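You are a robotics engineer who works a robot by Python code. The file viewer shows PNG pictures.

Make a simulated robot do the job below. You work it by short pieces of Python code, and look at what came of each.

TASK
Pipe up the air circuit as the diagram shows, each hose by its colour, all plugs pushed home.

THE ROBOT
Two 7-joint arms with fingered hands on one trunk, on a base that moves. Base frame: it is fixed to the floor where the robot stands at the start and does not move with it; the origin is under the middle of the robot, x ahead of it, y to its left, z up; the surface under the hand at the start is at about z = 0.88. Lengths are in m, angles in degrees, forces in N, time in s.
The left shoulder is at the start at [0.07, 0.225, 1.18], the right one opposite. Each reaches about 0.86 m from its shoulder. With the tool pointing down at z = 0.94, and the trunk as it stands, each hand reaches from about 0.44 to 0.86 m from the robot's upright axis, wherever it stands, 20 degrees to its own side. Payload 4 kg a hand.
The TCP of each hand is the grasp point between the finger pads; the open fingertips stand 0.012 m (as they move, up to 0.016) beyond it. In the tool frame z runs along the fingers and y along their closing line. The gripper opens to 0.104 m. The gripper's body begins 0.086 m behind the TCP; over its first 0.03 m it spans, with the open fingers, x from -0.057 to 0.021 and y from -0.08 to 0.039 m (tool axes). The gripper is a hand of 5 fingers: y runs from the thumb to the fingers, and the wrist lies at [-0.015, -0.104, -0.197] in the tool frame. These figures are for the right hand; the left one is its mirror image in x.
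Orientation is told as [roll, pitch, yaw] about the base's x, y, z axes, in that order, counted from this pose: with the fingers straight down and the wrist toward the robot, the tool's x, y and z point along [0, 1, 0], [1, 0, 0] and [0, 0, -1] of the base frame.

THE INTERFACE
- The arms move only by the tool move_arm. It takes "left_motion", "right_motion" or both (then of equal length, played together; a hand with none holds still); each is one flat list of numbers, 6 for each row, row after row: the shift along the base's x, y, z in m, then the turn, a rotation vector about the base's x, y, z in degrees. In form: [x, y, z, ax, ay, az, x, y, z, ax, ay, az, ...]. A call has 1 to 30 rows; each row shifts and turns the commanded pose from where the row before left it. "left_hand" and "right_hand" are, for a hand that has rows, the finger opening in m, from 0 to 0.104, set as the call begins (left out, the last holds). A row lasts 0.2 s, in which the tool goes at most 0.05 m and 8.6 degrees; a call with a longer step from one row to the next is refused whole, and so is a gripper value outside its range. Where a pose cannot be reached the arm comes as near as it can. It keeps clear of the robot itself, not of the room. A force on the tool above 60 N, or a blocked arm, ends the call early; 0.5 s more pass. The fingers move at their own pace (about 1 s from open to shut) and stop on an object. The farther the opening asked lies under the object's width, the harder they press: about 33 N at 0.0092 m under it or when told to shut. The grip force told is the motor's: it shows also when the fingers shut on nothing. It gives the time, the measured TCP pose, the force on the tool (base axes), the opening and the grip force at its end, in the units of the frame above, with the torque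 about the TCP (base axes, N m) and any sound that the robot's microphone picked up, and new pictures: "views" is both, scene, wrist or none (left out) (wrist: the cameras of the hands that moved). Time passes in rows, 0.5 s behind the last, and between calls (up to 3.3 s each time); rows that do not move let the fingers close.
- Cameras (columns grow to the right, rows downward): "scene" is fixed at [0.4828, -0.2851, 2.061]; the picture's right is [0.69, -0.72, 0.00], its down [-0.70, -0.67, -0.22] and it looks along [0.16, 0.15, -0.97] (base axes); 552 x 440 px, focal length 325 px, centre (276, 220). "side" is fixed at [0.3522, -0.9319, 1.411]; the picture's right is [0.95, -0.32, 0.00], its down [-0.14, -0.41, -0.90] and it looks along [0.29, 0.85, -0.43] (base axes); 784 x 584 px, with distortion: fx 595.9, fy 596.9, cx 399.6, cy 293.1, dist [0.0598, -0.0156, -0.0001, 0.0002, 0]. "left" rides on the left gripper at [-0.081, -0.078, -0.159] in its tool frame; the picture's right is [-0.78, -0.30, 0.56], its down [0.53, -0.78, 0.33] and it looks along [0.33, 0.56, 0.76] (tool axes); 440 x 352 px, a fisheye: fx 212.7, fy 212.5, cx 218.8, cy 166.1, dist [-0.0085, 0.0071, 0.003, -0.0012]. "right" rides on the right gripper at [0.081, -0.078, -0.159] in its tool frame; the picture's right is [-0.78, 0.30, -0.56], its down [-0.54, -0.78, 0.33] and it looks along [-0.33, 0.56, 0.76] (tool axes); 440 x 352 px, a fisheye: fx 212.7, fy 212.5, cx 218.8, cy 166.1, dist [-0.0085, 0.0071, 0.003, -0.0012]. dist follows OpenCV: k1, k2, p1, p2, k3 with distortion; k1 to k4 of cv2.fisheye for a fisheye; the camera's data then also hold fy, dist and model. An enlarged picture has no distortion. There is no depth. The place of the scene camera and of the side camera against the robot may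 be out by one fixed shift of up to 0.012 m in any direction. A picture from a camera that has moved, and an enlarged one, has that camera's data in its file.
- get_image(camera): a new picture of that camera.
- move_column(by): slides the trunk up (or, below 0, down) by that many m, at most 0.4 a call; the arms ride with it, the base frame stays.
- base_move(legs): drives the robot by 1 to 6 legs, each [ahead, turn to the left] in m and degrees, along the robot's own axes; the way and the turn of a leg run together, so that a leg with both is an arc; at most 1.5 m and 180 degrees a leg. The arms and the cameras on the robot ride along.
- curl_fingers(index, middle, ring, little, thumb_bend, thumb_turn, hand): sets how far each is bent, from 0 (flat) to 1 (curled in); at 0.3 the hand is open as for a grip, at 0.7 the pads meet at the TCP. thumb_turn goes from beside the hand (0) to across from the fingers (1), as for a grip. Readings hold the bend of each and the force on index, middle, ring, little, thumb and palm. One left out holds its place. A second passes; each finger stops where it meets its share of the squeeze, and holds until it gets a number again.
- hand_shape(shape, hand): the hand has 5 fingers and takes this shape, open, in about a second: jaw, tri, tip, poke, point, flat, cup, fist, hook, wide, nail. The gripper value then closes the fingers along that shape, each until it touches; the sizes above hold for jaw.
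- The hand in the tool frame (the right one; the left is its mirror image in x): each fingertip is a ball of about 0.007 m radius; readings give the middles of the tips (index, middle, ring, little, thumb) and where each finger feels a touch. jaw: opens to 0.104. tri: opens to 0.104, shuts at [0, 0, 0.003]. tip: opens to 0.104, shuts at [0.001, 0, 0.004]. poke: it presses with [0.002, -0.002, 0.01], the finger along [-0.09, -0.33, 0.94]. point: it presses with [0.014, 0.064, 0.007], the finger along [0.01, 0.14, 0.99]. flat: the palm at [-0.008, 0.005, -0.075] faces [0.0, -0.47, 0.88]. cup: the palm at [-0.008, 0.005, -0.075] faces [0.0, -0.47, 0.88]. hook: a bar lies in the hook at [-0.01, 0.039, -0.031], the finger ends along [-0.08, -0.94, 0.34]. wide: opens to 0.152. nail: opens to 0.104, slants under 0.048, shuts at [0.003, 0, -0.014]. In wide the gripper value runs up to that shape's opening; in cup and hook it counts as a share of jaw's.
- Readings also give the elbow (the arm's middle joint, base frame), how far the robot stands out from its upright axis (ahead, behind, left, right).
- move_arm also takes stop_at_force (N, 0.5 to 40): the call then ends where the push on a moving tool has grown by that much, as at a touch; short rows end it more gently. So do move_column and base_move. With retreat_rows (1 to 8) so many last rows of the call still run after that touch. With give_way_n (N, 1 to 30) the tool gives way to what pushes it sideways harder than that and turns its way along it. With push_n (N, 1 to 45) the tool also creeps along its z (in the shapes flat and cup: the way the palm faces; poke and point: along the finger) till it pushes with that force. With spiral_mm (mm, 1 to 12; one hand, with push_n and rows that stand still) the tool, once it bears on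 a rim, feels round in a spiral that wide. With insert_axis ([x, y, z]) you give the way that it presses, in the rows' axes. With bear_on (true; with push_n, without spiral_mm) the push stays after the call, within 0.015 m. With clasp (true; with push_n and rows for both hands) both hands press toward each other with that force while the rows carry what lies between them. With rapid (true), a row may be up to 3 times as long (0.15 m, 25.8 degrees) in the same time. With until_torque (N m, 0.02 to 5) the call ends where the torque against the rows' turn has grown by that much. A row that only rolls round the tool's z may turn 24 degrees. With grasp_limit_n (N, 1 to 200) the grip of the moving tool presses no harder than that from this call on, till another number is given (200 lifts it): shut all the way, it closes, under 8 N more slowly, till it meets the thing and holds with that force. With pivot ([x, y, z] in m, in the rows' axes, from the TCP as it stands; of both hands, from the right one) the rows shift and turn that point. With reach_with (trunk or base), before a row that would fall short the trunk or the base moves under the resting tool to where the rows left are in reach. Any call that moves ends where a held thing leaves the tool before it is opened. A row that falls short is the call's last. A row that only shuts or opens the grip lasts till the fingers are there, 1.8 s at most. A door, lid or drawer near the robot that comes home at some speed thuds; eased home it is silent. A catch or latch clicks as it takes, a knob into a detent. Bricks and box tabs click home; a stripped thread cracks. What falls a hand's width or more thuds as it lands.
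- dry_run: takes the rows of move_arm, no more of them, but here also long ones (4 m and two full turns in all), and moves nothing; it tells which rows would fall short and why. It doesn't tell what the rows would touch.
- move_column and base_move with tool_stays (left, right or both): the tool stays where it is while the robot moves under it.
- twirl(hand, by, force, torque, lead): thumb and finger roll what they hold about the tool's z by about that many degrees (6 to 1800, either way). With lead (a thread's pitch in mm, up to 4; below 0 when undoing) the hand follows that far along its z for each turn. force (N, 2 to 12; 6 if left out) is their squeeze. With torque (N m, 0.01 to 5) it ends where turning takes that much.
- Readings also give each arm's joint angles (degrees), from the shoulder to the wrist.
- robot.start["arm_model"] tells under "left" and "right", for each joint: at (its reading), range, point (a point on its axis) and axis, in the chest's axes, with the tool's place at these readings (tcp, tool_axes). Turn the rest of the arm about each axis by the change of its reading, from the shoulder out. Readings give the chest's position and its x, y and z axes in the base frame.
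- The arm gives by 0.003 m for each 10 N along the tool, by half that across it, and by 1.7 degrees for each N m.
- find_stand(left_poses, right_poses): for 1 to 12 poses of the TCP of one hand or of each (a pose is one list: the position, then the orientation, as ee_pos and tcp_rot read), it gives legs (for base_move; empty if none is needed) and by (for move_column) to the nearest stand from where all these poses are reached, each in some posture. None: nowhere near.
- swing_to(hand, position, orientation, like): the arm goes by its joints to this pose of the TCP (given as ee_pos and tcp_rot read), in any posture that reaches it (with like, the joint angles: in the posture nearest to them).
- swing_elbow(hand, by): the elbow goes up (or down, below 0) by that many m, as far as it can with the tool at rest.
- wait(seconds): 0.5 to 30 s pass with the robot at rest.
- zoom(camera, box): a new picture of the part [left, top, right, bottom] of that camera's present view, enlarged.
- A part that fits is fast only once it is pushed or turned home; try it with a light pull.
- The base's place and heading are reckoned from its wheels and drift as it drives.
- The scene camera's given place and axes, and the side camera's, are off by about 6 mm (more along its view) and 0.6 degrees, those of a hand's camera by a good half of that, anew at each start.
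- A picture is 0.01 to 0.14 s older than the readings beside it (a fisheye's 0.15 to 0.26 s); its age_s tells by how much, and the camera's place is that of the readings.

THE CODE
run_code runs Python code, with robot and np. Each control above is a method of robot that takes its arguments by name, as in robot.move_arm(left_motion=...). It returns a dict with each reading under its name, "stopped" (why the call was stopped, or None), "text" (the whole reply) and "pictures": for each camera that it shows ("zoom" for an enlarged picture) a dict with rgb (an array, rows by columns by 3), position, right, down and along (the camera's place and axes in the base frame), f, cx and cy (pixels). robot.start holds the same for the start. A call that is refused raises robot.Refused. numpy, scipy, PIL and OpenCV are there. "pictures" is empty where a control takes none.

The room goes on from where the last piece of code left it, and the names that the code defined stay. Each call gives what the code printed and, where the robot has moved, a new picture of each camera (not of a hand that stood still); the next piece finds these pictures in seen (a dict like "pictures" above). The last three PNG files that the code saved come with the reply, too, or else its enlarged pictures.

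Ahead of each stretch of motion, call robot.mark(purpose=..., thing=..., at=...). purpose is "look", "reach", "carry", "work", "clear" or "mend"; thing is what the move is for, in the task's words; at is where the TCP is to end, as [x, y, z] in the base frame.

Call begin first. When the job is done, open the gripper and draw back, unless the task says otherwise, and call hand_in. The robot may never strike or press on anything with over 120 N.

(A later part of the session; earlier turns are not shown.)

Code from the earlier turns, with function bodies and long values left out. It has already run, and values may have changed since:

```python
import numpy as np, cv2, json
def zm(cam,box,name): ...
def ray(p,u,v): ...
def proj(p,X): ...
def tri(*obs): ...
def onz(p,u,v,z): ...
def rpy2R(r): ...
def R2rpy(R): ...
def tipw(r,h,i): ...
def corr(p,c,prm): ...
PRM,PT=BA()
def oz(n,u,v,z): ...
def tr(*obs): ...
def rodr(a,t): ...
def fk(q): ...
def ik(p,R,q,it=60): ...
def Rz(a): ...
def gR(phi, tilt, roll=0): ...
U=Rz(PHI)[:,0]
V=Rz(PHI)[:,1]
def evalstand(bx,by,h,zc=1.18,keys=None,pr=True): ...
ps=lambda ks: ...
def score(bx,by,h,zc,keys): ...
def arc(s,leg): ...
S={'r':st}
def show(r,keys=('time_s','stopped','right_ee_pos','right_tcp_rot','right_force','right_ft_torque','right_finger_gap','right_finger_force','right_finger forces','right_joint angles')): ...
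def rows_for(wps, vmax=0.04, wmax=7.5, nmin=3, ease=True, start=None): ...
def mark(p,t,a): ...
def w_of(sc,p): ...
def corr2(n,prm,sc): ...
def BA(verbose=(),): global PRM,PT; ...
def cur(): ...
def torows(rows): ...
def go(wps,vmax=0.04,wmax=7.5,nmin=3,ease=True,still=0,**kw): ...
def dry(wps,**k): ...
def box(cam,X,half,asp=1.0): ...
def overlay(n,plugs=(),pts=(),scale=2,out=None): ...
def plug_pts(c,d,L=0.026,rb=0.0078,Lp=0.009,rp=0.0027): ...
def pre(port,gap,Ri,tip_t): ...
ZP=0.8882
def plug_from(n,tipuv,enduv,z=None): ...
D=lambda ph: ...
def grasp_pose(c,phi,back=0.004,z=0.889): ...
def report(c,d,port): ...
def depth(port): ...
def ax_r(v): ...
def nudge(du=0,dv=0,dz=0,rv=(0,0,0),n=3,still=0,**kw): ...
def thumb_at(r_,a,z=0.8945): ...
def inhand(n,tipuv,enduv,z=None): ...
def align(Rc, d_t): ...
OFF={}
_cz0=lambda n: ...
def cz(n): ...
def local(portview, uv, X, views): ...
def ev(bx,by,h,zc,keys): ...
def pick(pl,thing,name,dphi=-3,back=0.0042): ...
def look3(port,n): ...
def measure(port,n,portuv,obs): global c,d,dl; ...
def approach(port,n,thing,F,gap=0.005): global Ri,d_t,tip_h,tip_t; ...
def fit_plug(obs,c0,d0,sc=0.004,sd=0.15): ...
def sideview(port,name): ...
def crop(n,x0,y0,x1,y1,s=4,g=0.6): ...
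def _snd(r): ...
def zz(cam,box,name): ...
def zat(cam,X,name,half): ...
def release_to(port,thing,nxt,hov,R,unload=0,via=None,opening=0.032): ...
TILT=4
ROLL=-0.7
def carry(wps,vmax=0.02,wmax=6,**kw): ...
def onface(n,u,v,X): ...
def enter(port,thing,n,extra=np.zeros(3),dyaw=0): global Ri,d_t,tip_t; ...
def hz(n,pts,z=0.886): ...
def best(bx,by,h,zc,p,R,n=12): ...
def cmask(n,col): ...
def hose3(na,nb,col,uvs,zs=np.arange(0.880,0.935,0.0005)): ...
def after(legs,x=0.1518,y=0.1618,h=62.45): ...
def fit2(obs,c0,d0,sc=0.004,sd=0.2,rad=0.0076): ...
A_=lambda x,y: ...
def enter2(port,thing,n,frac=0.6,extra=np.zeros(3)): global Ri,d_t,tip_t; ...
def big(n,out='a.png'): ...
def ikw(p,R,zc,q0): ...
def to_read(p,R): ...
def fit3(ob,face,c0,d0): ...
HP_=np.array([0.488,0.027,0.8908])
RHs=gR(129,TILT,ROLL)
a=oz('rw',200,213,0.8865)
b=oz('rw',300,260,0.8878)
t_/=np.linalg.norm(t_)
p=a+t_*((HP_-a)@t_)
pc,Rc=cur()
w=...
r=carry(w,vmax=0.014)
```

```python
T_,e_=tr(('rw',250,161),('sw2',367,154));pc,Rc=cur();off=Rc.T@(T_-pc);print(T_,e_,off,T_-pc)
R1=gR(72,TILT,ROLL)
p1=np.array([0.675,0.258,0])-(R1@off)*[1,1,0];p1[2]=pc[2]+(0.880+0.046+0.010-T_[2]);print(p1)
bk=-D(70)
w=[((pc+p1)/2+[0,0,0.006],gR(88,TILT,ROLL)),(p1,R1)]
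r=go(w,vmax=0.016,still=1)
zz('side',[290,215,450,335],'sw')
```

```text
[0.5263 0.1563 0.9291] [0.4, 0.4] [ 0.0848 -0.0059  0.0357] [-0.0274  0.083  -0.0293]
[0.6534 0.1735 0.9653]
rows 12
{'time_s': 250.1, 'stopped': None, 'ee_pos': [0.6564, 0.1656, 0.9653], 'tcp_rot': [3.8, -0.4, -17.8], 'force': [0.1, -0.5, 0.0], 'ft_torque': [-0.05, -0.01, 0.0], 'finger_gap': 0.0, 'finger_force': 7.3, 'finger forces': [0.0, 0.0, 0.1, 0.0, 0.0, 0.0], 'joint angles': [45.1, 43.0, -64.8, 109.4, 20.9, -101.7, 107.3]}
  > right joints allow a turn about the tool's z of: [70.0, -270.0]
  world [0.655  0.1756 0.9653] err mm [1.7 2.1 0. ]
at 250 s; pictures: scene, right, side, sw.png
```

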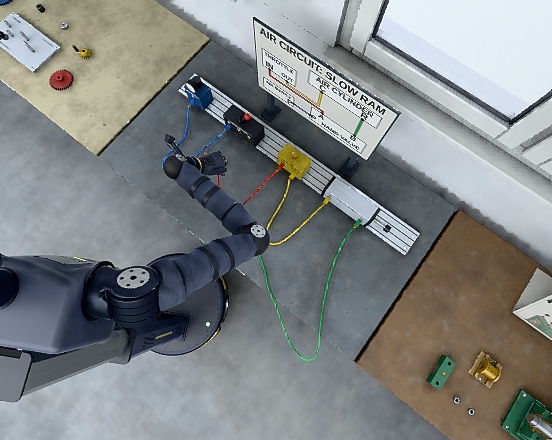

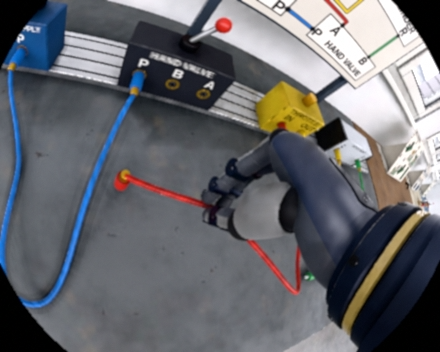

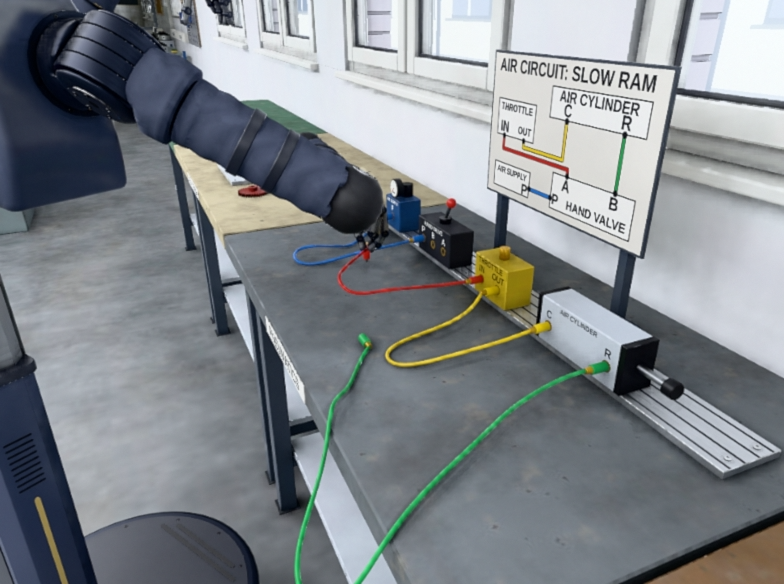

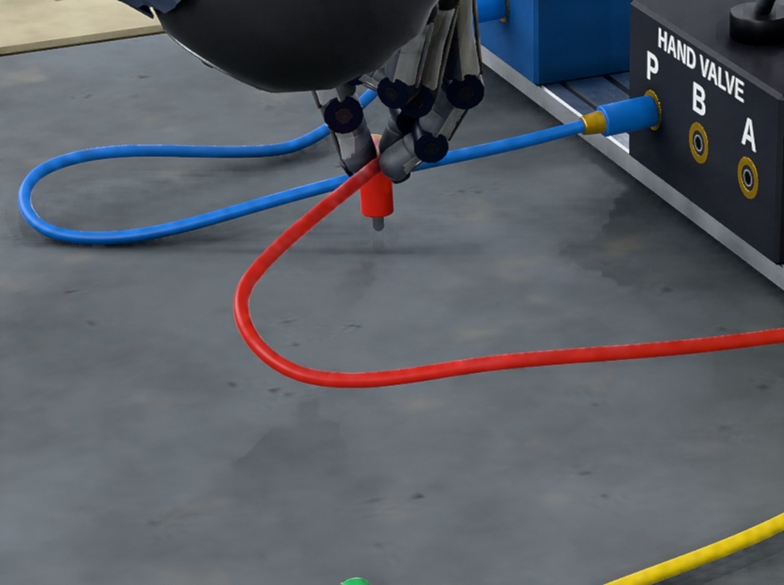

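```python
pc,Rc=cur();bk=-D(68)
z0=pc[2]
def at(b,z):return np.r_[(pc+b*bk)[:2],z]
mark('carry','red hose',at(0.065,0.897))
w=[(at(0.008,z0-0.014),Rc),(at(0.03,z0-0.028),Rc),(at(0.052,z0-0.048),Rc),(at(0.065,0.897),Rc)]
r=go(w,vmax=0.011)
zz('side',[290,215,450,335],'sw');zz('right',[80,130,200,250],'rw')
```

```text
rows 11
{'time_s': 253.1, 'stopped': None, 'ee_pos': [0.632, 0.1037, 0.896], 'tcp_rot': [3.8, -0.6, -17.8], 'force': [0.6, 0.5, 0.3], 'ft_torque': [0.01, 0.01, -0.04], 'finger_gap': 0.0, 'finger_force': 8.0, 'finger forces': [0.0, 0.0, 0.0, 0.0, 0.0, 0.0], 'joint angles': [35.1, 50.7, -68.4, 112.6, 14.7, -92.5, 113.8]}
  > right joints allow a turn about the tool's z of: [70.0, -90.0]
  world [0.6308 0.1137 0.896 ] err mm [ 0.1 -1.7 -1. ]
at 253 s; pictures: scene, right, side, sw.png, rw.png
```

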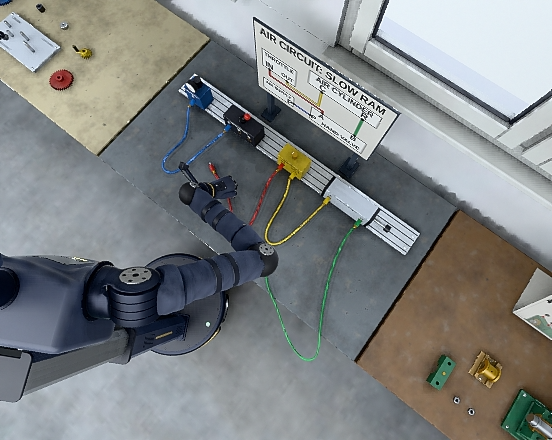

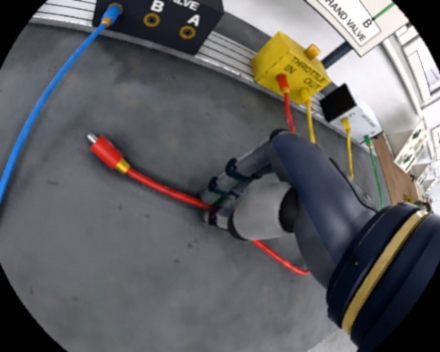

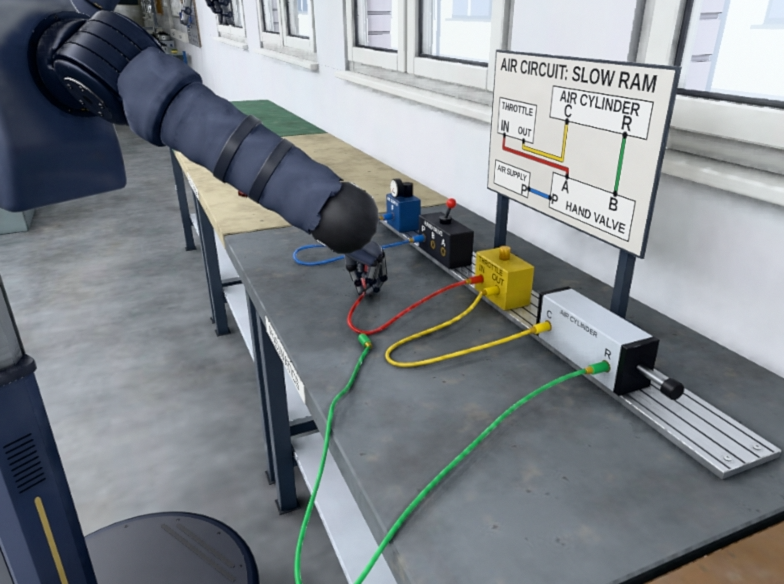

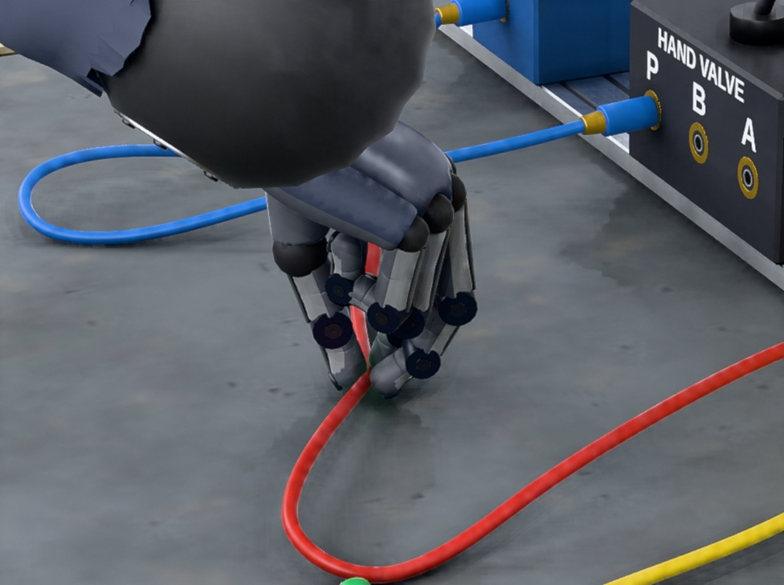

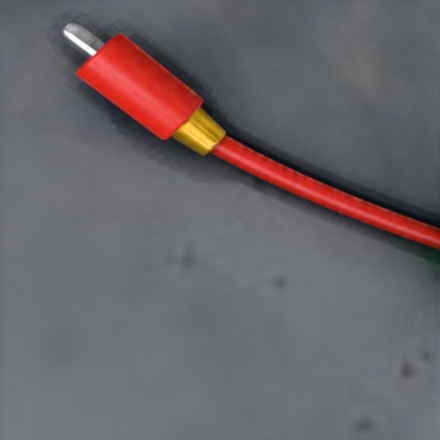

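```python
r2=plug_from('rw',(66,29),(216,142))
p,R=grasp_pose(*r2);R=gR(r2[1]-3,TILT,ROLL)
pc,Rc=cur()
mark('clear','red hose',pc+[0,0,0.025])
r=show(robot.move_arm(right_motion=[0.]*6*2,right_hand=0.032))
mark('reach','red hose plug',p)
r=go([(pc+[0.003,0.008,0.022],Rc),(p+[0,0,0.028],R)],vmax=0.025)
r=show(robot.move_column(by=-0.06,tool_stays='right'));print(cur()[0],r['text'].split('chest position')[1][:30])
zz('right',[152,160,242,250],'rw')
```

```text
plug [0.6582 0.2198 0.8882] phi 62.9 len 0.0468
{'time_s': 254.8, 'stopped': None, 'ee_pos': [0.632, 0.1037, 0.8961], 'tcp_rot': [3.8, -0.6, -17.8], 'force': [0.0, -0.1, 0.0], 'ft_torque': [-0.01, -0.02, -0.02], 'finger_gap': 0.0315, 'finger_force': 0.0, 'finger forces': [0.0, 0.0, 0.1, 0.1, 0.1, 0.0], 'joint angles': [35.2, 50.7, -68.4, 112.5, 14.8, -92.5, 113.8]}
  > right_mean force: [0.01, 0.18, 0.04]
  > right joints allow a turn about the tool's z of: [70.0, -90.0]
rows 7
{'time_s': 256.6, 'stopped': None, 'ee_pos': [0.6572, 0.2076, 0.916], 'tcp_rot': [3.9, -0.5, -30.7], 'force': [0.9, -0.4, 0.4], 'ft_torque': [-0.04, 0.02, -0.02], 'finger_gap': 0.0315, 'finger_force': 0.1, 'finger forces': [0.0, 0.0, 0.1, 0.1, 0.0, 0.0], 'joint angles': [44.6, 30.0, -65.7, 93.3, 16.8, -104.9, 116.4]}
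  > right joints allow a turn about the tool's z of: [60.0, -110.0]
  world [0.6557 0.2176 0.916 ] err mm [-0.6  1.4 -1. ]
{'time_s': 258.2, 'stopped': None, 'ee_pos': [0.6572, 0.2075, 0.9165], 'tcp_rot': [4.0, -0.6, -30.7], 'force': [0.1, -0.5, -0.4], 'ft_torque': [-0.01, 0.02, -0.01], 'finger_gap': 0.0315, 'finger_force': 0.1, 'finger forces': [0.1, 0.0, 0.0, 0.0, 0.1, 0.0], 'joint angles': [49.0, 31.6, -63.3, 99.7, 20.7, -112.4, 114.5]}
[0.6557 0.2175 0.9165] : [0.0871, 0.0754, 1.2676]
che
at 258 s; pictures: scene, right, left, side, rw.png
```

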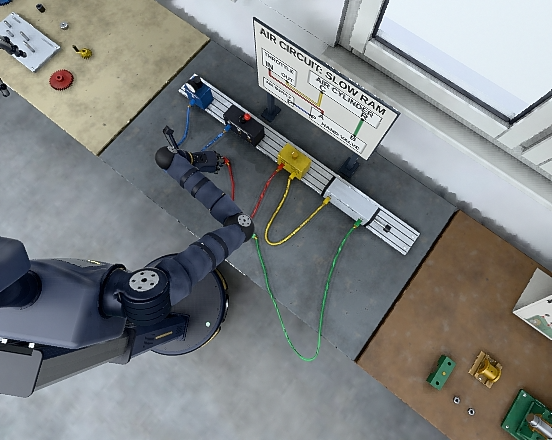

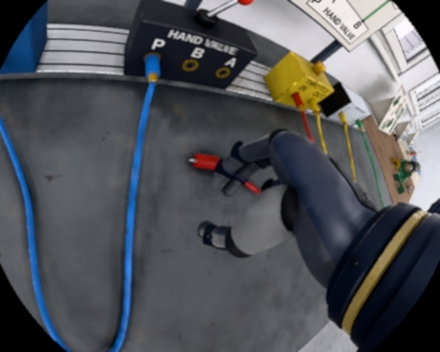

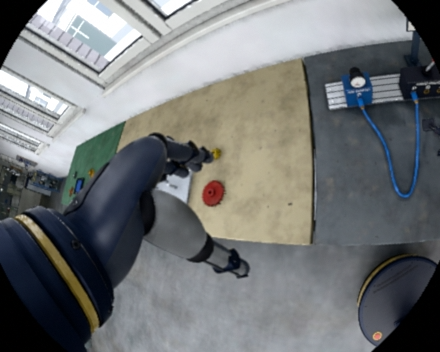

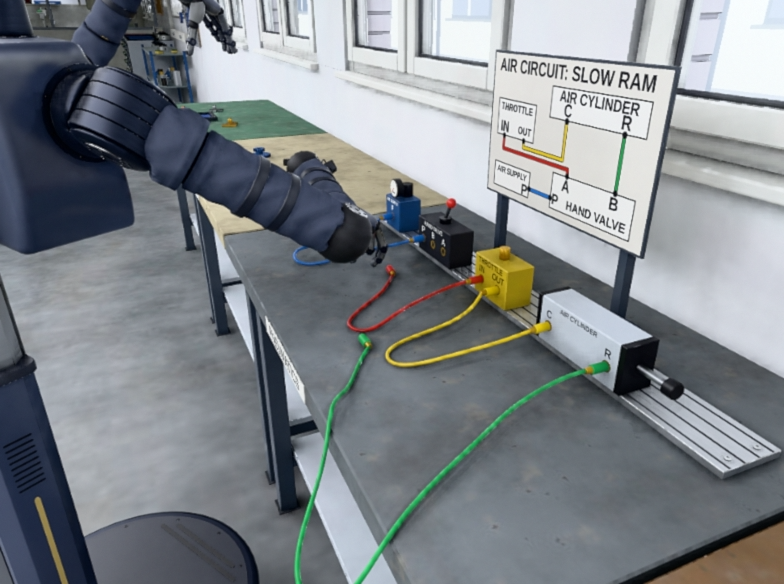

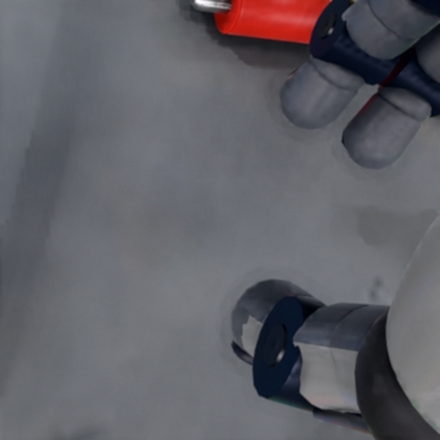

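```python
zz('right',[175,130,245,200],'rw');X=oz('rw',190,200,0.888);zat('side',X,'sw',16);zat('scene',X,'tw',10);print(S['r']['right_elbow'])
```

```text
[0.5463, -0.074, 1.083]
at 258 s; pictures: rw.png, sw.png, tw.png
```

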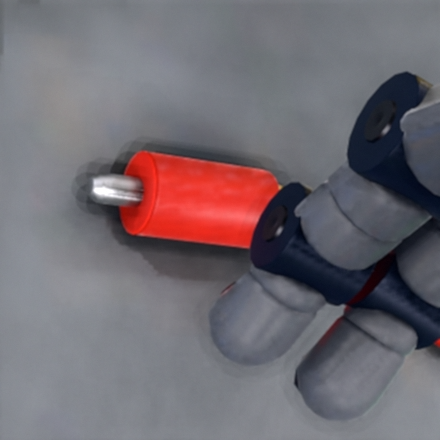

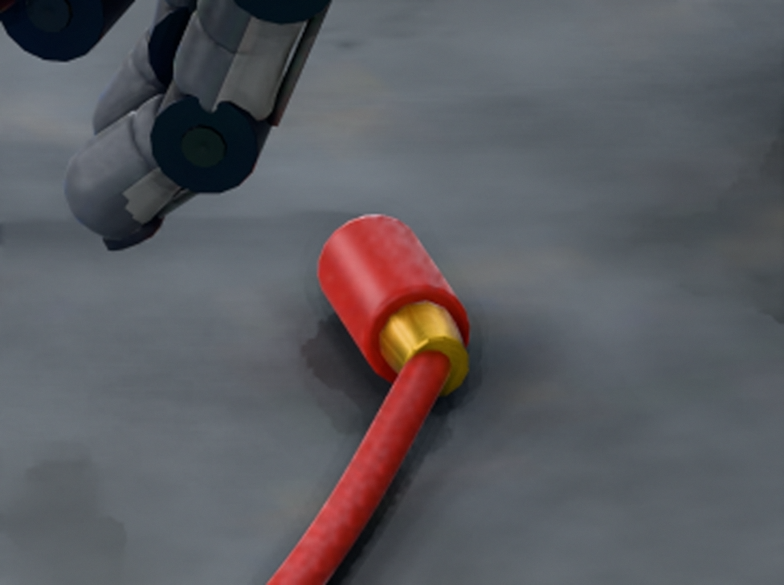

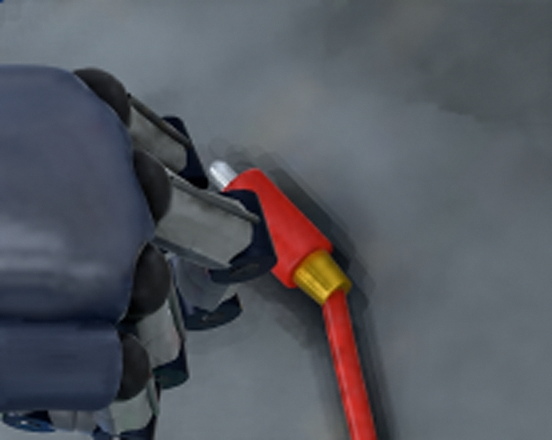

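```python
r2=plug_from('tw',(214,164),(336,294));print(oz('rw',92,189,ZP),r2[0]+0.022*D(r2[1]))
p,R=grasp_pose(*r2);R=gR(r2[1]-3,TILT,ROLL)
RA_=gR(2,TILT,ROLL)
w=[(p+[0,0,0.028],R)]
dry(w+[(p,R),(np.array([0.72,0.18,0.93]),gR(45,TILT,ROLL)),(PT['A']-0.085*U+[0,0,0.005],RA_),(PT['A']-0.015*U+[0,0,0.005],RA_)],vmax=0.03)
mark('reach','red hose plug',p)
r=go(w,vmax=0.025);print(r['right_elbow'])
zz('right',[152,160,242,250],'rw')
```

```text
plug [0.7113 0.2041 0.8882] phi 86.0 len 0.0451
[0.7136 0.2264 0.8882] [0.7128 0.226  0.8882]
rows 20
every row is in reach
right fingertips at the last pose, as now bent (base frame): [[0.822, 0.148, 0.928], [0.804, 0.147, 0.926], [0.783, 0.178, 0.985], [0.771, 0.178, 0.99], [0.811, 0.195, 0.927]]
rows 6
{'time_s': 259.8, 'stopped': None, 'ee_pos': [0.7125, 0.1902, 0.9183], 'tcp_rot': [4.0, -0.9, -7.1], 'force': [0.2, 0.5, 0.0], 'ft_torque': [-0.02, -0.01, 0.01], 'finger_gap': 0.0315, 'finger_force': 0.1, 'finger forces': [0.0, 0.0, 0.0, 0.0, 0.0, 0.0], 'joint angles': [49.9, 43.2, -63.6, 100.4, 24.0, -89.2, 92.4]}
  > right joints allow a turn about the tool's z of: [100.0, -230.0]
  world [0.7111 0.2004 0.9183] err mm [0.1 0.3 1.3]
[0.5546, -0.1321, 1.114]
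at 260 s; pictures: scene, right, side, rw.png
```

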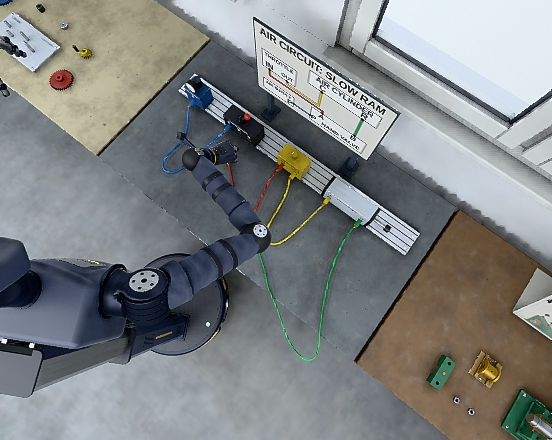

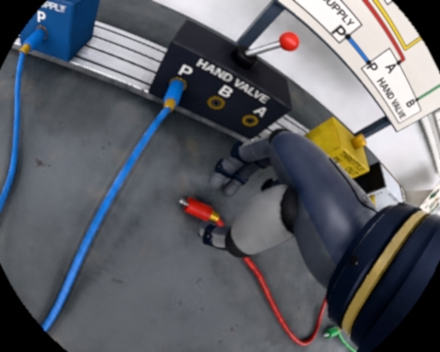

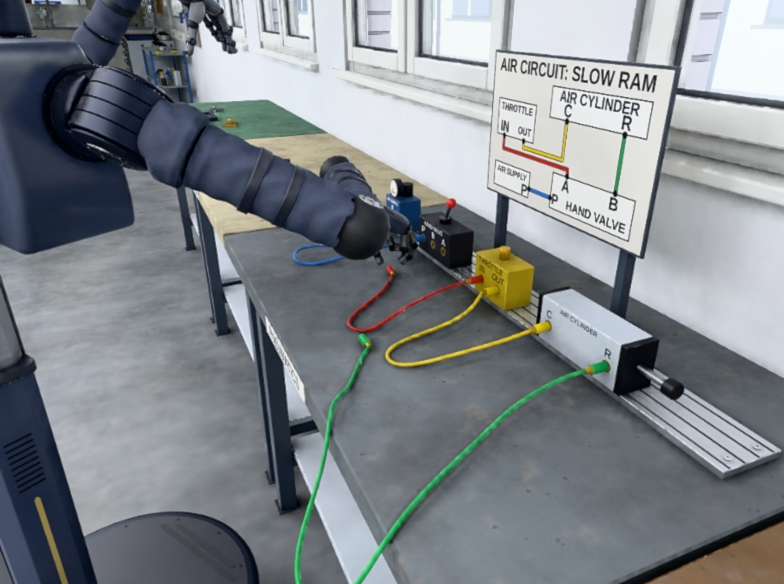

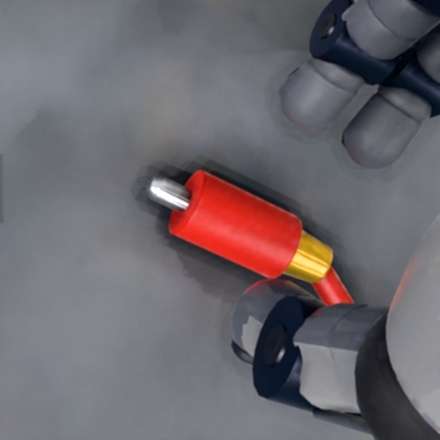

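```python
r2=plug_from('rw',(153,187),(327,268))
pick(r2,'red hose plug','r60',back=0.0048);big('r60')
```

```text
plug [0.7122 0.2041 0.8882] phi 86.6 len 0.0451
rows 6
{'time_s': 261.9, 'stopped': "stopped in row 6 (right hand): the force on the tool changed by as much as was asked; the commanded pose now lies on the row's line, as far along as the tool got", 'ee_pos': [0.714, 0.1884, 0.8925], 'tcp_rot': [4.0, -0.8, -6.5], 'force': [-0.8, -0.6, 0.0], 'ft_torque': [-0.01, -0.03, -0.01], 'finger_gap': 0.0316, 'finger_force': 0.1, 'finger forces': [0.1, 0.2, 0.1, 0.0, 0.0, 0.0], 'joint angles': [48.6, 42.9, -65.6, 98.1, 22.4, -85.5, 93.6]}
  > right_touch: [-, [-0.0118, 0.0211, 0.0122], -, -, -]
  > right joints allow a turn about the tool's z of: [110.0, -220.0]
  > stopped in row 6 (right hand): the force on the tool changed by as much as was asked; the commanded pose now lies on the row's line, as far along as the tool got
  world [0.7126 0.1986 0.8925] err mm [ 0.7 -0.8  1.3]
{'time_s': 263.2, 'stopped': None, 'ee_pos': [0.7141, 0.1883, 0.8925], 'tcp_rot': [4.0, -0.8, -6.5], 'force': [0.2, 0.7, 0.7], 'ft_torque': [0.03, 0.03, 0.03], 'finger_gap': 0.0116, 'finger_force': 11.8, 'finger forces': [1.6, 0.9, 0.0, 0.1, 2.7, 0.0], 'joint angles': [48.6, 42.9, -65.6, 98.1, 22.4, -85.5, 93.6]}
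  > right_mean force: [0.13, -0.08, 0.58]
  > right_touch: [[0.0085, 0.0047, 0.0053], [-0.0074, 0.0054, 0.0053], -, -, [0.0001, -0.0088, 0.004]]
  > right joints allow a turn about the tool's z of: [110.0, -220.0]
[[0.0086, 0.0103, 0.0042], [-0.0095, 0.0116, 0.0039], [-0.0253, -0.0078, -0.0555], [-0.036, -0.0078, -0.0625], [0.0004, -0.0155, 0.003]] [0.7127 0.1985 0.8925]
at 263 s; pictures: scene, right, side, r60.png, a.png
```

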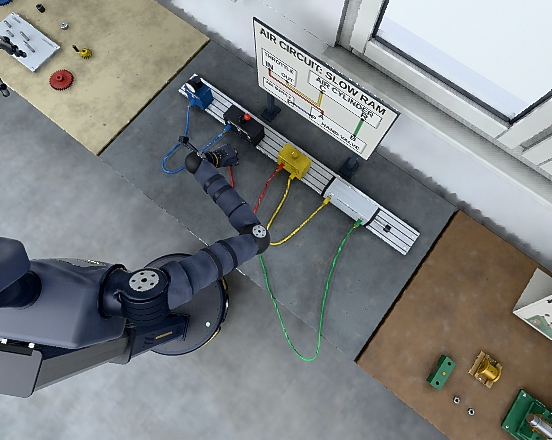

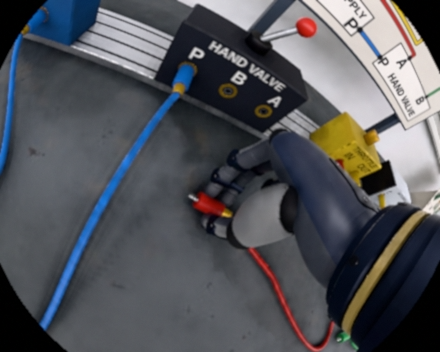

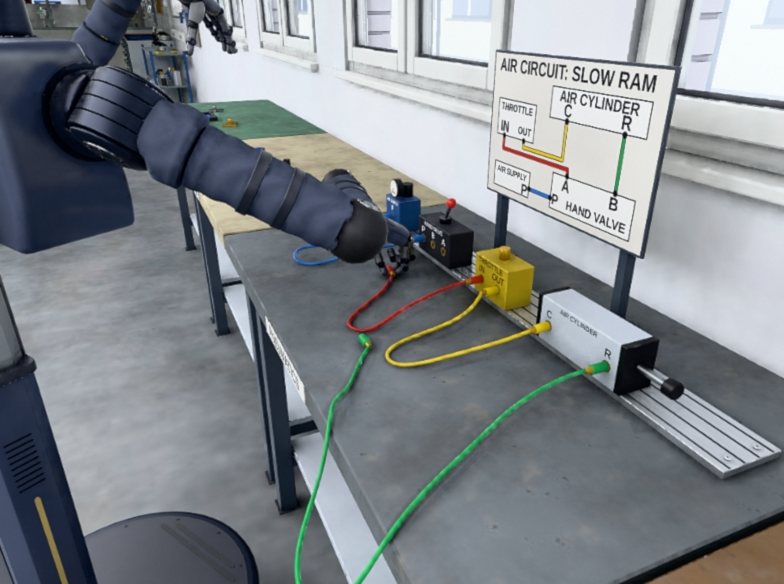

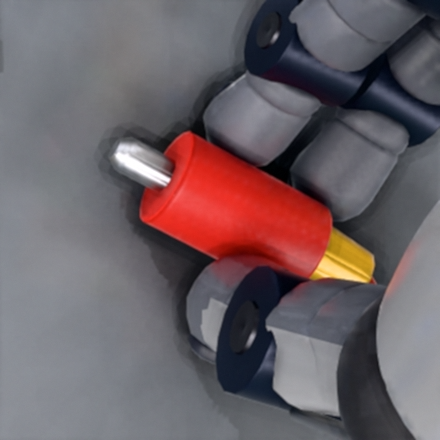

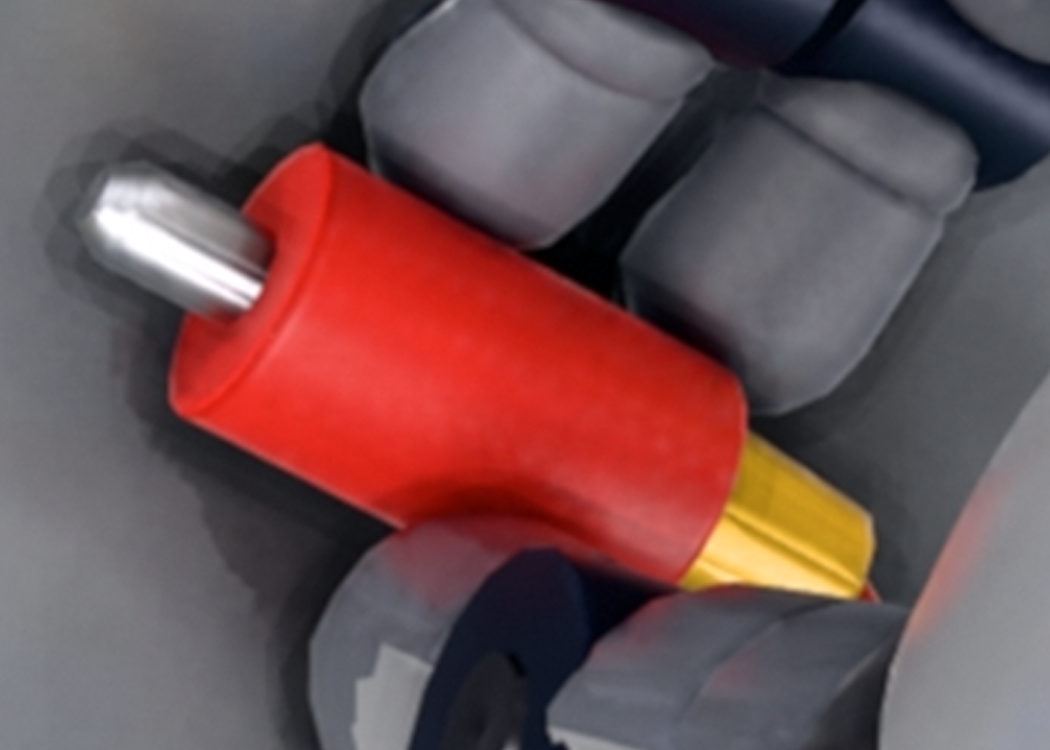

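```python
tip_t,d_t=inhand('r60',(115,151),(368,273));print(tip_t,d_t)
pc,Rc=cur();Ri=Rz(-2)@align(Rc,d_t);print(R2rpy(Ri))
tgt=pre('A',0.062,Ri,tip_t)
mark('carry','red hose plug to valve A',pre('A',0.03,Ri,tip_t))
r=show(robot.move_arm(right_motion=[0.]*6+[0,0,0.0005,0,0,0]));print(r['right_fingertips'])
assert r['right_finger forces'][4]>7
w=[(pc+[0.003,-0.003,0.022],Rz(-14)@Rc),(tgt+[-0.008,0.008,0.003],Rz(35)@Ri),(tgt,Ri)]
r=carry(w,vmax=0.015,wmax=7)
look3('A','61');big('r61')
```

```text
plug [0.7122 0.2057 0.8882] phi 87.0 len 0.0456
[ 0.0287 -0.0026  0.0063] [ 0.9959 -0.0591  0.0688]
[  4.      -0.8    -89.7376]
{'time_s': 264.1, 'stopped': None, 'ee_pos': [0.7144, 0.1888, 0.8936], 'tcp_rot': [4.0, -0.8, -6.5], 'force': [-0.2, -0.9, 0.2], 'ft_torque': [-0.04, 0.01, -0.05], 'finger_gap': 0.0081, 'finger_force': 8.4, 'finger forces': [3.4, 5.0, 0.0, 0.0, 8.5, 0.0], 'joint angles': [48.6, 42.9, -65.6, 98.2, 22.4, -85.6, 93.6]}
  > right_touch: [[0.0077, 0.0066, 0.005], [-0.0075, 0.0081, 0.0052], -, -, [0.0003, -0.0066, 0.0039]]
  > right joints allow a turn about the tool's z of: [100.0, -230.0]
[[0.009, 0.0123, 0.0044], [-0.0095, 0.0116, 0.0039], [-0.0255, -0.0078, -0.0629], [-0.0358, -0.0068, -0.0684], [0.0006, -0.0127, 0.0035]]
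rows 17
{'time_s': 267.9, 'stopped': None, 'ee_pos': [0.7352, 0.1637, 0.9285], 'tcp_rot': [4.2, -0.8, -89.7], 'force': [0.5, -0.4, -1.4], 'ft_torque': [0.0, 0.0, 0.01], 'finger_gap': 0.0082, 'finger_force': 8.8, 'finger forces': [2.9, 5.4, 0.0, 0.1, 8.3, 0.0], 'joint angles': [72.2, 26.0, -83.7, 61.7, 59.7, -115.3, 158.9]}
  > right_touch: [[0.0078, 0.0061, 0.0044], [-0.0072, 0.0066, 0.003], -, -, [0.0002, -0.0073, 0.0046]]
  > right joints allow a turn about the tool's z of: [20.0, -150.0]
  world [0.7338 0.1739 0.9285] err mm [-0.2 -0.4 -1. ] [[0.0087, 0.0107, 0.0038], [-0.0095, 0.0116, 0.0039], [-0.0252, -0.004, -0.0654], [-0.0369, -0.0056, -0.0716], [-0.0003, -0.0134, 0.0033]]
at 268 s; pictures: scene, right, side, r61p.png, s61.png, a.png
```

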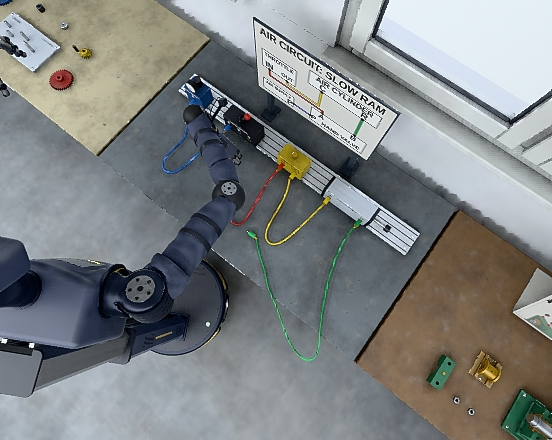

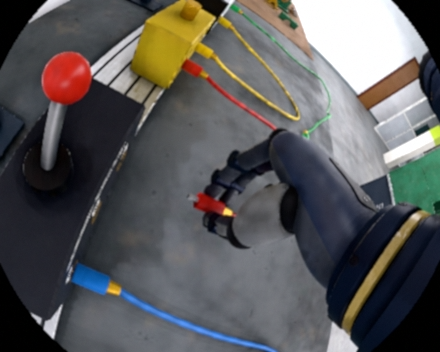

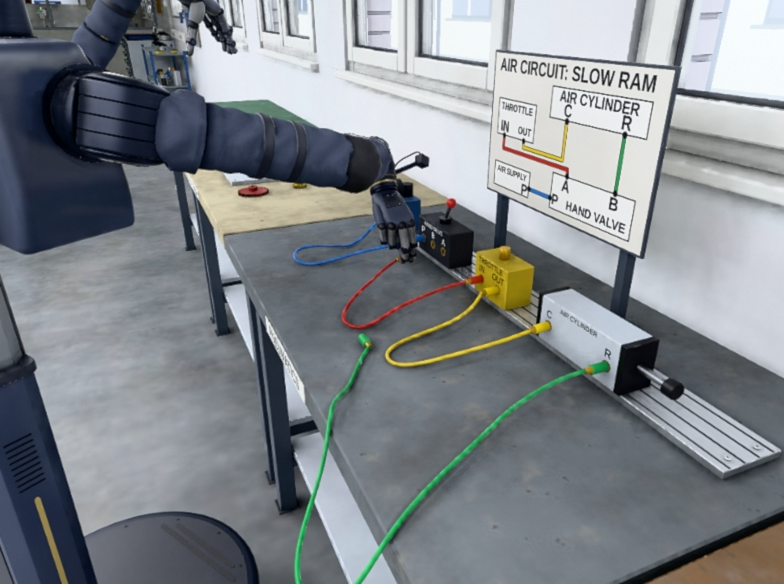

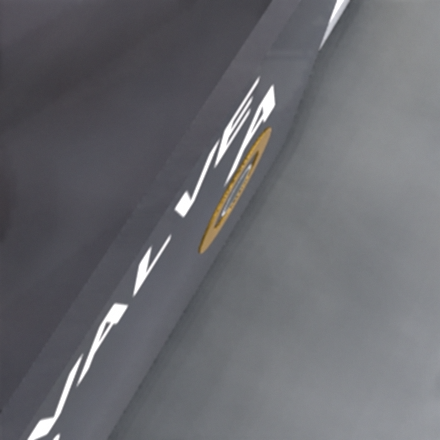

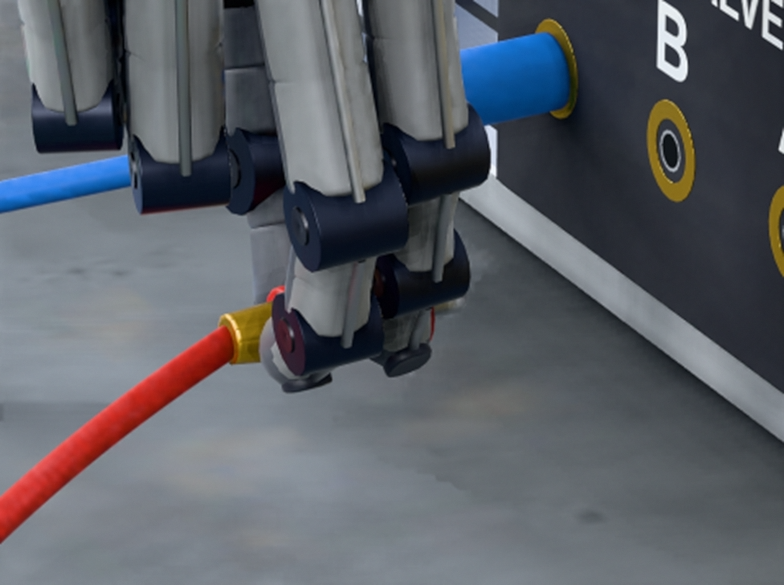

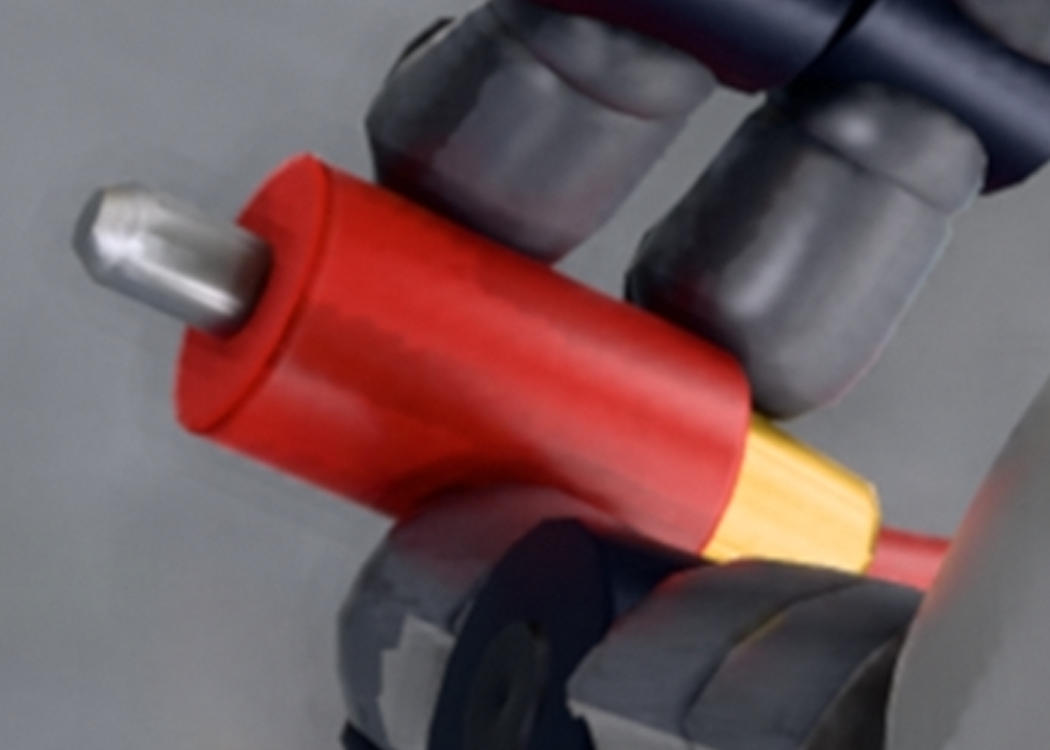

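```python
dl=local('r61p',(236,190.5),PT['A']-0.0003*U,['r61'])
pc,Rc=cur();d0=Rc@d_t
ob=[('r61','ax',*A_(90,225),0.022)]+[('r61','sil',*A_(*q)) for q in [(370,184),(555,268),(720,348),(215,440),(385,516)]]+[('r61','rim',*A_(*q),0.013) for q in [(330,185),(322,245),(297,315),(260,378),(224,421),(238,220),(280,172),(187,330),(176,390)]]+[('s61','ax',229,339,-0.0235),('s61','top',281,287,0.0074)]
c,d=fit3(ob,('r61','ax',*A_(252,293),0.013),pc+dl+Rc@tip_t-0.022*d0,d0);report(c,d,'A');overlay('s61',[(c,d)],[PT['B']],scale=1)
zz('right',[115,85,165,135],'r61k');OFF['r61k']=dl;zat('side',PT['A']-0.01*V+[0,0,0.02],'s61k',22);overlay('s61k',[],[PT['A'],PT['B']],scale=1)
```

```text
hand offset (u,v) mm [-2.3  3.7]
res [-0.3 -0.6 -0.1 -0.1  0.  -0.6 -0.1  0.1  0.  -0.6  0.3 -0.1  0.6 -0.4
 -0.5  0.3 -0.1 -0.  -0.1  0.1  0.1 -0.  -0. ] side u shift -1.8 rad 7.36 pin 9.0
res [ 0.   0.   0.1 -0.  -0.1 -0.6 -0.1  0.1  0.  -0.7  0.3 -0.3  0.6 -0.1
 -0.5  0.1  0.3 -0.   0.1 -0.4  0.2  0.2 -0.6  0.3  0.2 -0.  -0.1 -0.4
  0.4] side u shift -1.7 rad 7.36 pin 9.1
tip-port (u,v,z) mm [-65.6   1.9  -0.7] heading 5.6 pitch up 1.0 tool tip [ 0.0252 -0.0045  0.0057] tool d [ 0.9945 -0.0894  0.0544]
at 268 s; pictures: r61k.png, s61k.png, s61k_o.png
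```

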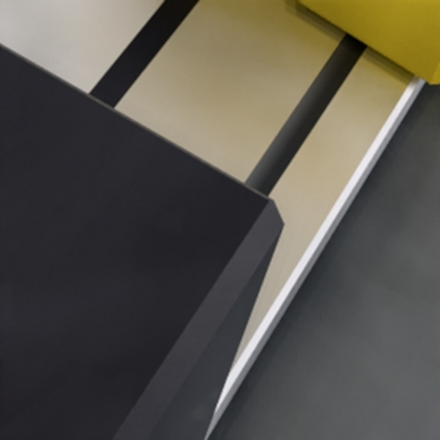

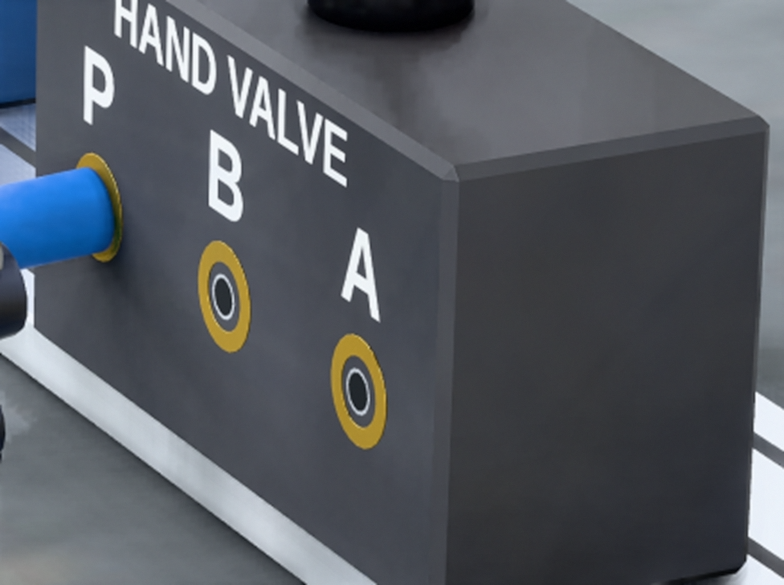

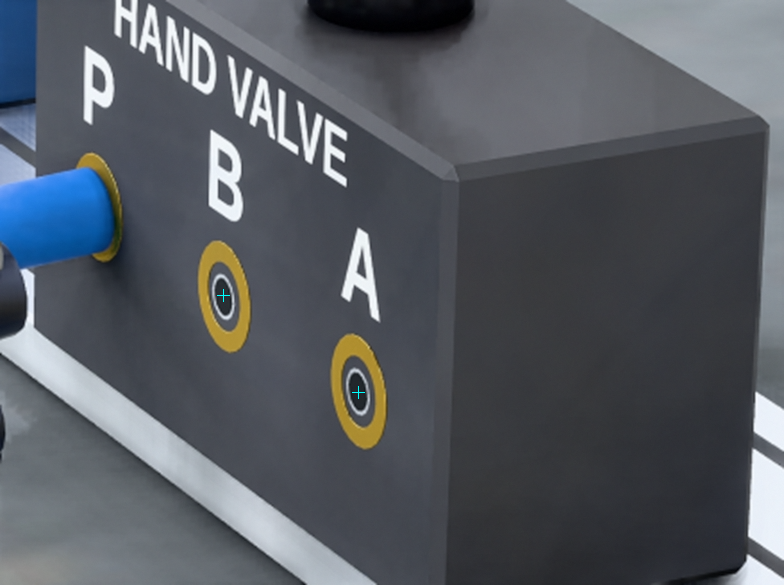

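```python
zk=onface('s61k',441,177,PT['A']+0.0005*U)[2];KA=oz('r61k',284,224,zk);print(zk,(KA-PT['A'])@U,(KA-PT['A'])@V,(onface('s61k',441,177,PT['A']+0.0005*U)-PT['A'])@V)
pc,Rc=cur();tip_t=Rc.T@(c+0.022*d+0.0008*U-pc);d_t=Rc.T@d
Ri=Rz(-2.5)@Rc
mark('work','red hose plug at valve A',pre('A',-0.009,Ri,tip_t))
r=go([(pre('A',0.035,Rc,tip_t),Rc),(pre('A',0.007,Ri,tip_t),Ri)],vmax=0.012);depth('A');print(r['right_fingertips'])
zz('right',[172,170,242,240],'r62');zat('right',KA,'r62k',25);zat('side',PT['A']-0.025*U,'s62',14);big('r62')
```

```text
0.9703799559341546 -0.00026121208592771593 -0.024931184292830387 -0.02432606521834831
rows 7
{'time_s': 269.8, 'stopped': None, 'ee_pos': [0.7933, 0.1693, 0.9291], 'tcp_rot': [4.1, -0.9, -92.0], 'force': [0.2, -0.5, -0.2], 'ft_torque': [-0.02, 0.0, 0.03], 'finger_gap': 0.0082, 'finger_force': 8.0, 'finger forces': [2.9, 5.3, 0.0, 0.1, 8.2, 0.0], 'joint angles': [75.0, 16.6, -84.6, 35.6, 56.2, -108.4, 145.3]}
  > right_touch: [[0.0081, 0.006, 0.0055], [-0.0072, 0.0074, 0.004], -, -, [-0.0005, -0.0082, 0.0043]]
  > right joints allow a turn about the tool's z of: [10.0, -150.0]
  world [0.7919 0.1796 0.9291] err mm [ 0.5  0.8 -0.1]
tip-port (u,v,z) mm [-6.4  0.8 -0.1]
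[[0.0087, 0.0107, 0.0038], [-0.0095, 0.0116, 0.0039], [-0.0252, -0.004, -0.0654], [-0.0369, -0.0056, -0.0716], [0.0001, -0.0127, 0.0022]]
at 270 s; pictures: scene, right, side, r62k.png, s62.png, a.png
```

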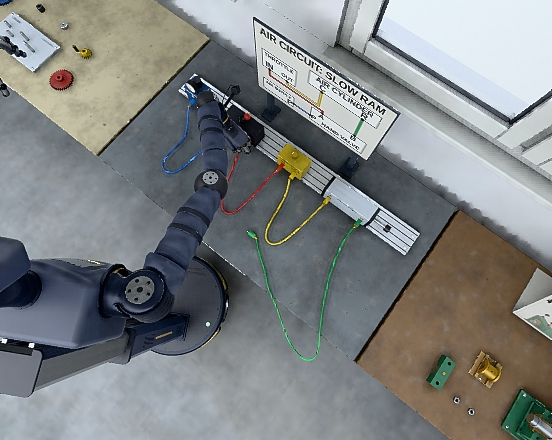

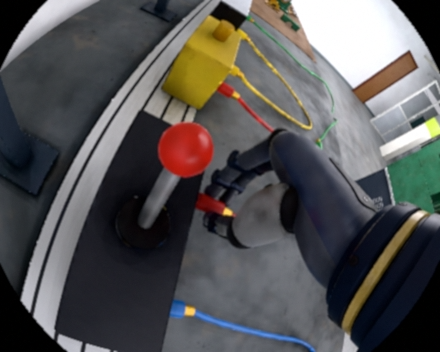

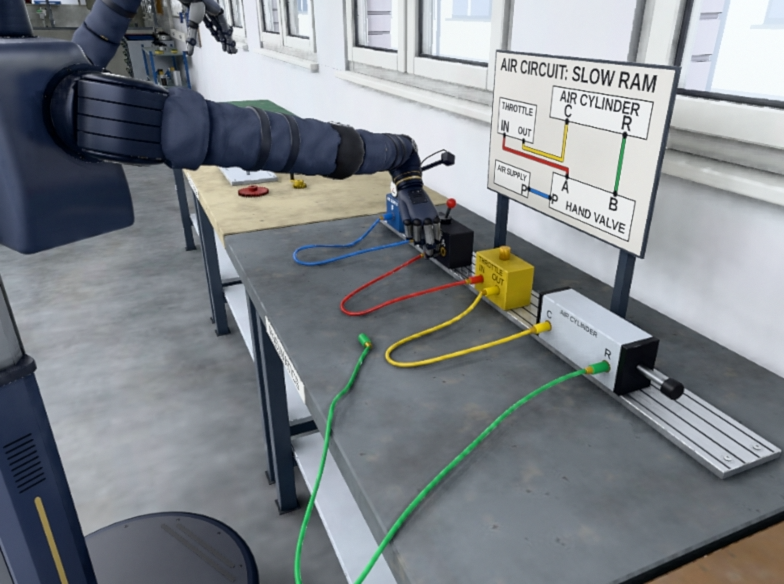

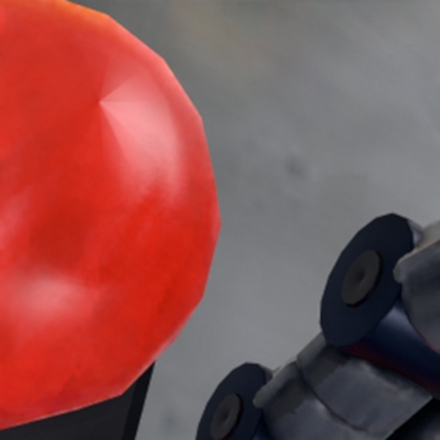

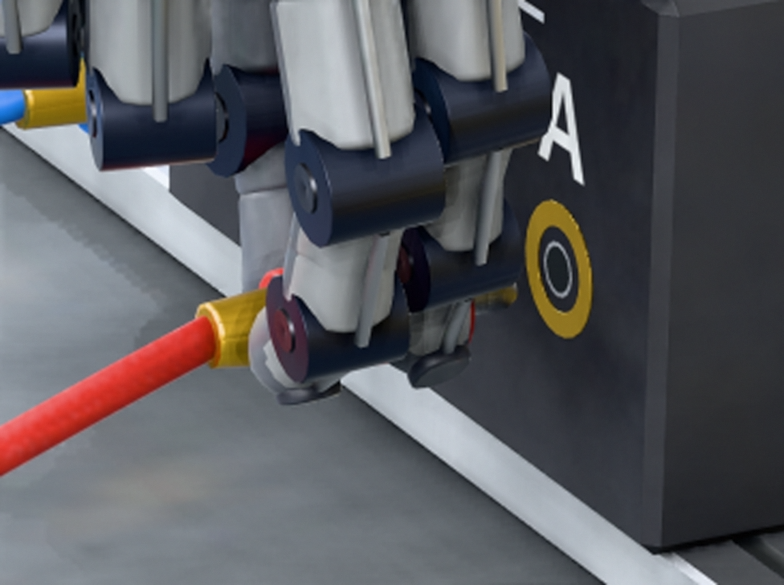

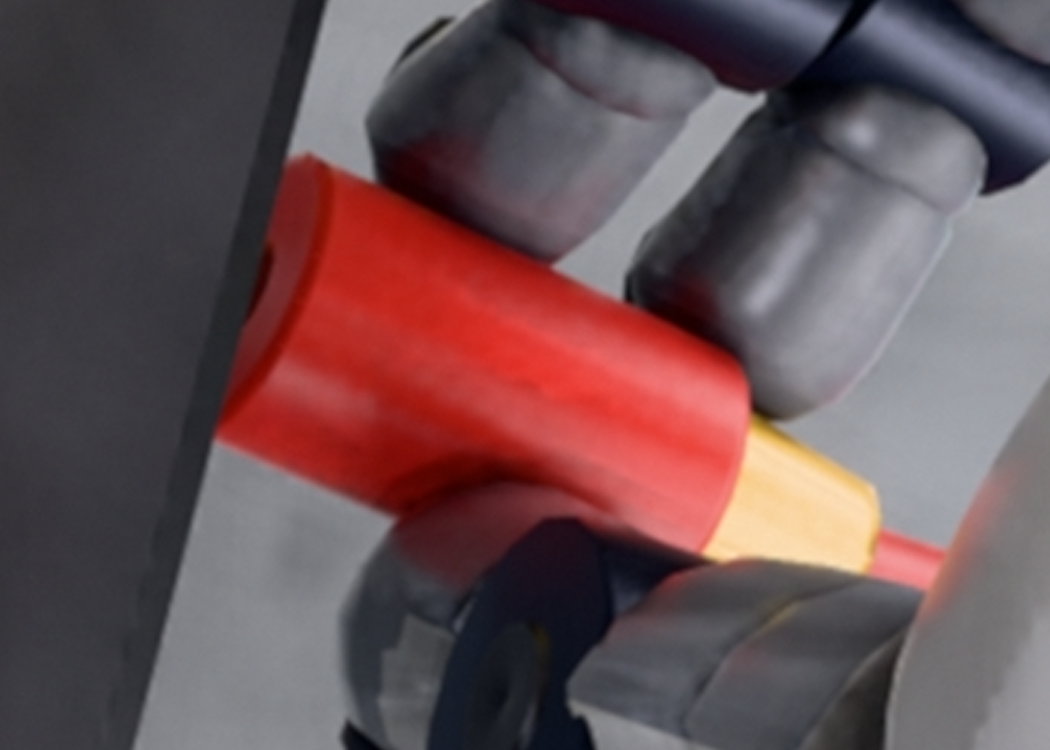

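```python
zz('right',[125,95,175,145],'r62e');overlay('s62',[(cur()[0]+cur()[1]@(tip_t-0.022*d_t),cur()[1]@d_t)],[PT['A']],scale=1)
```

```text
at 270 s; pictures: r62e.png, s62_o.png
```

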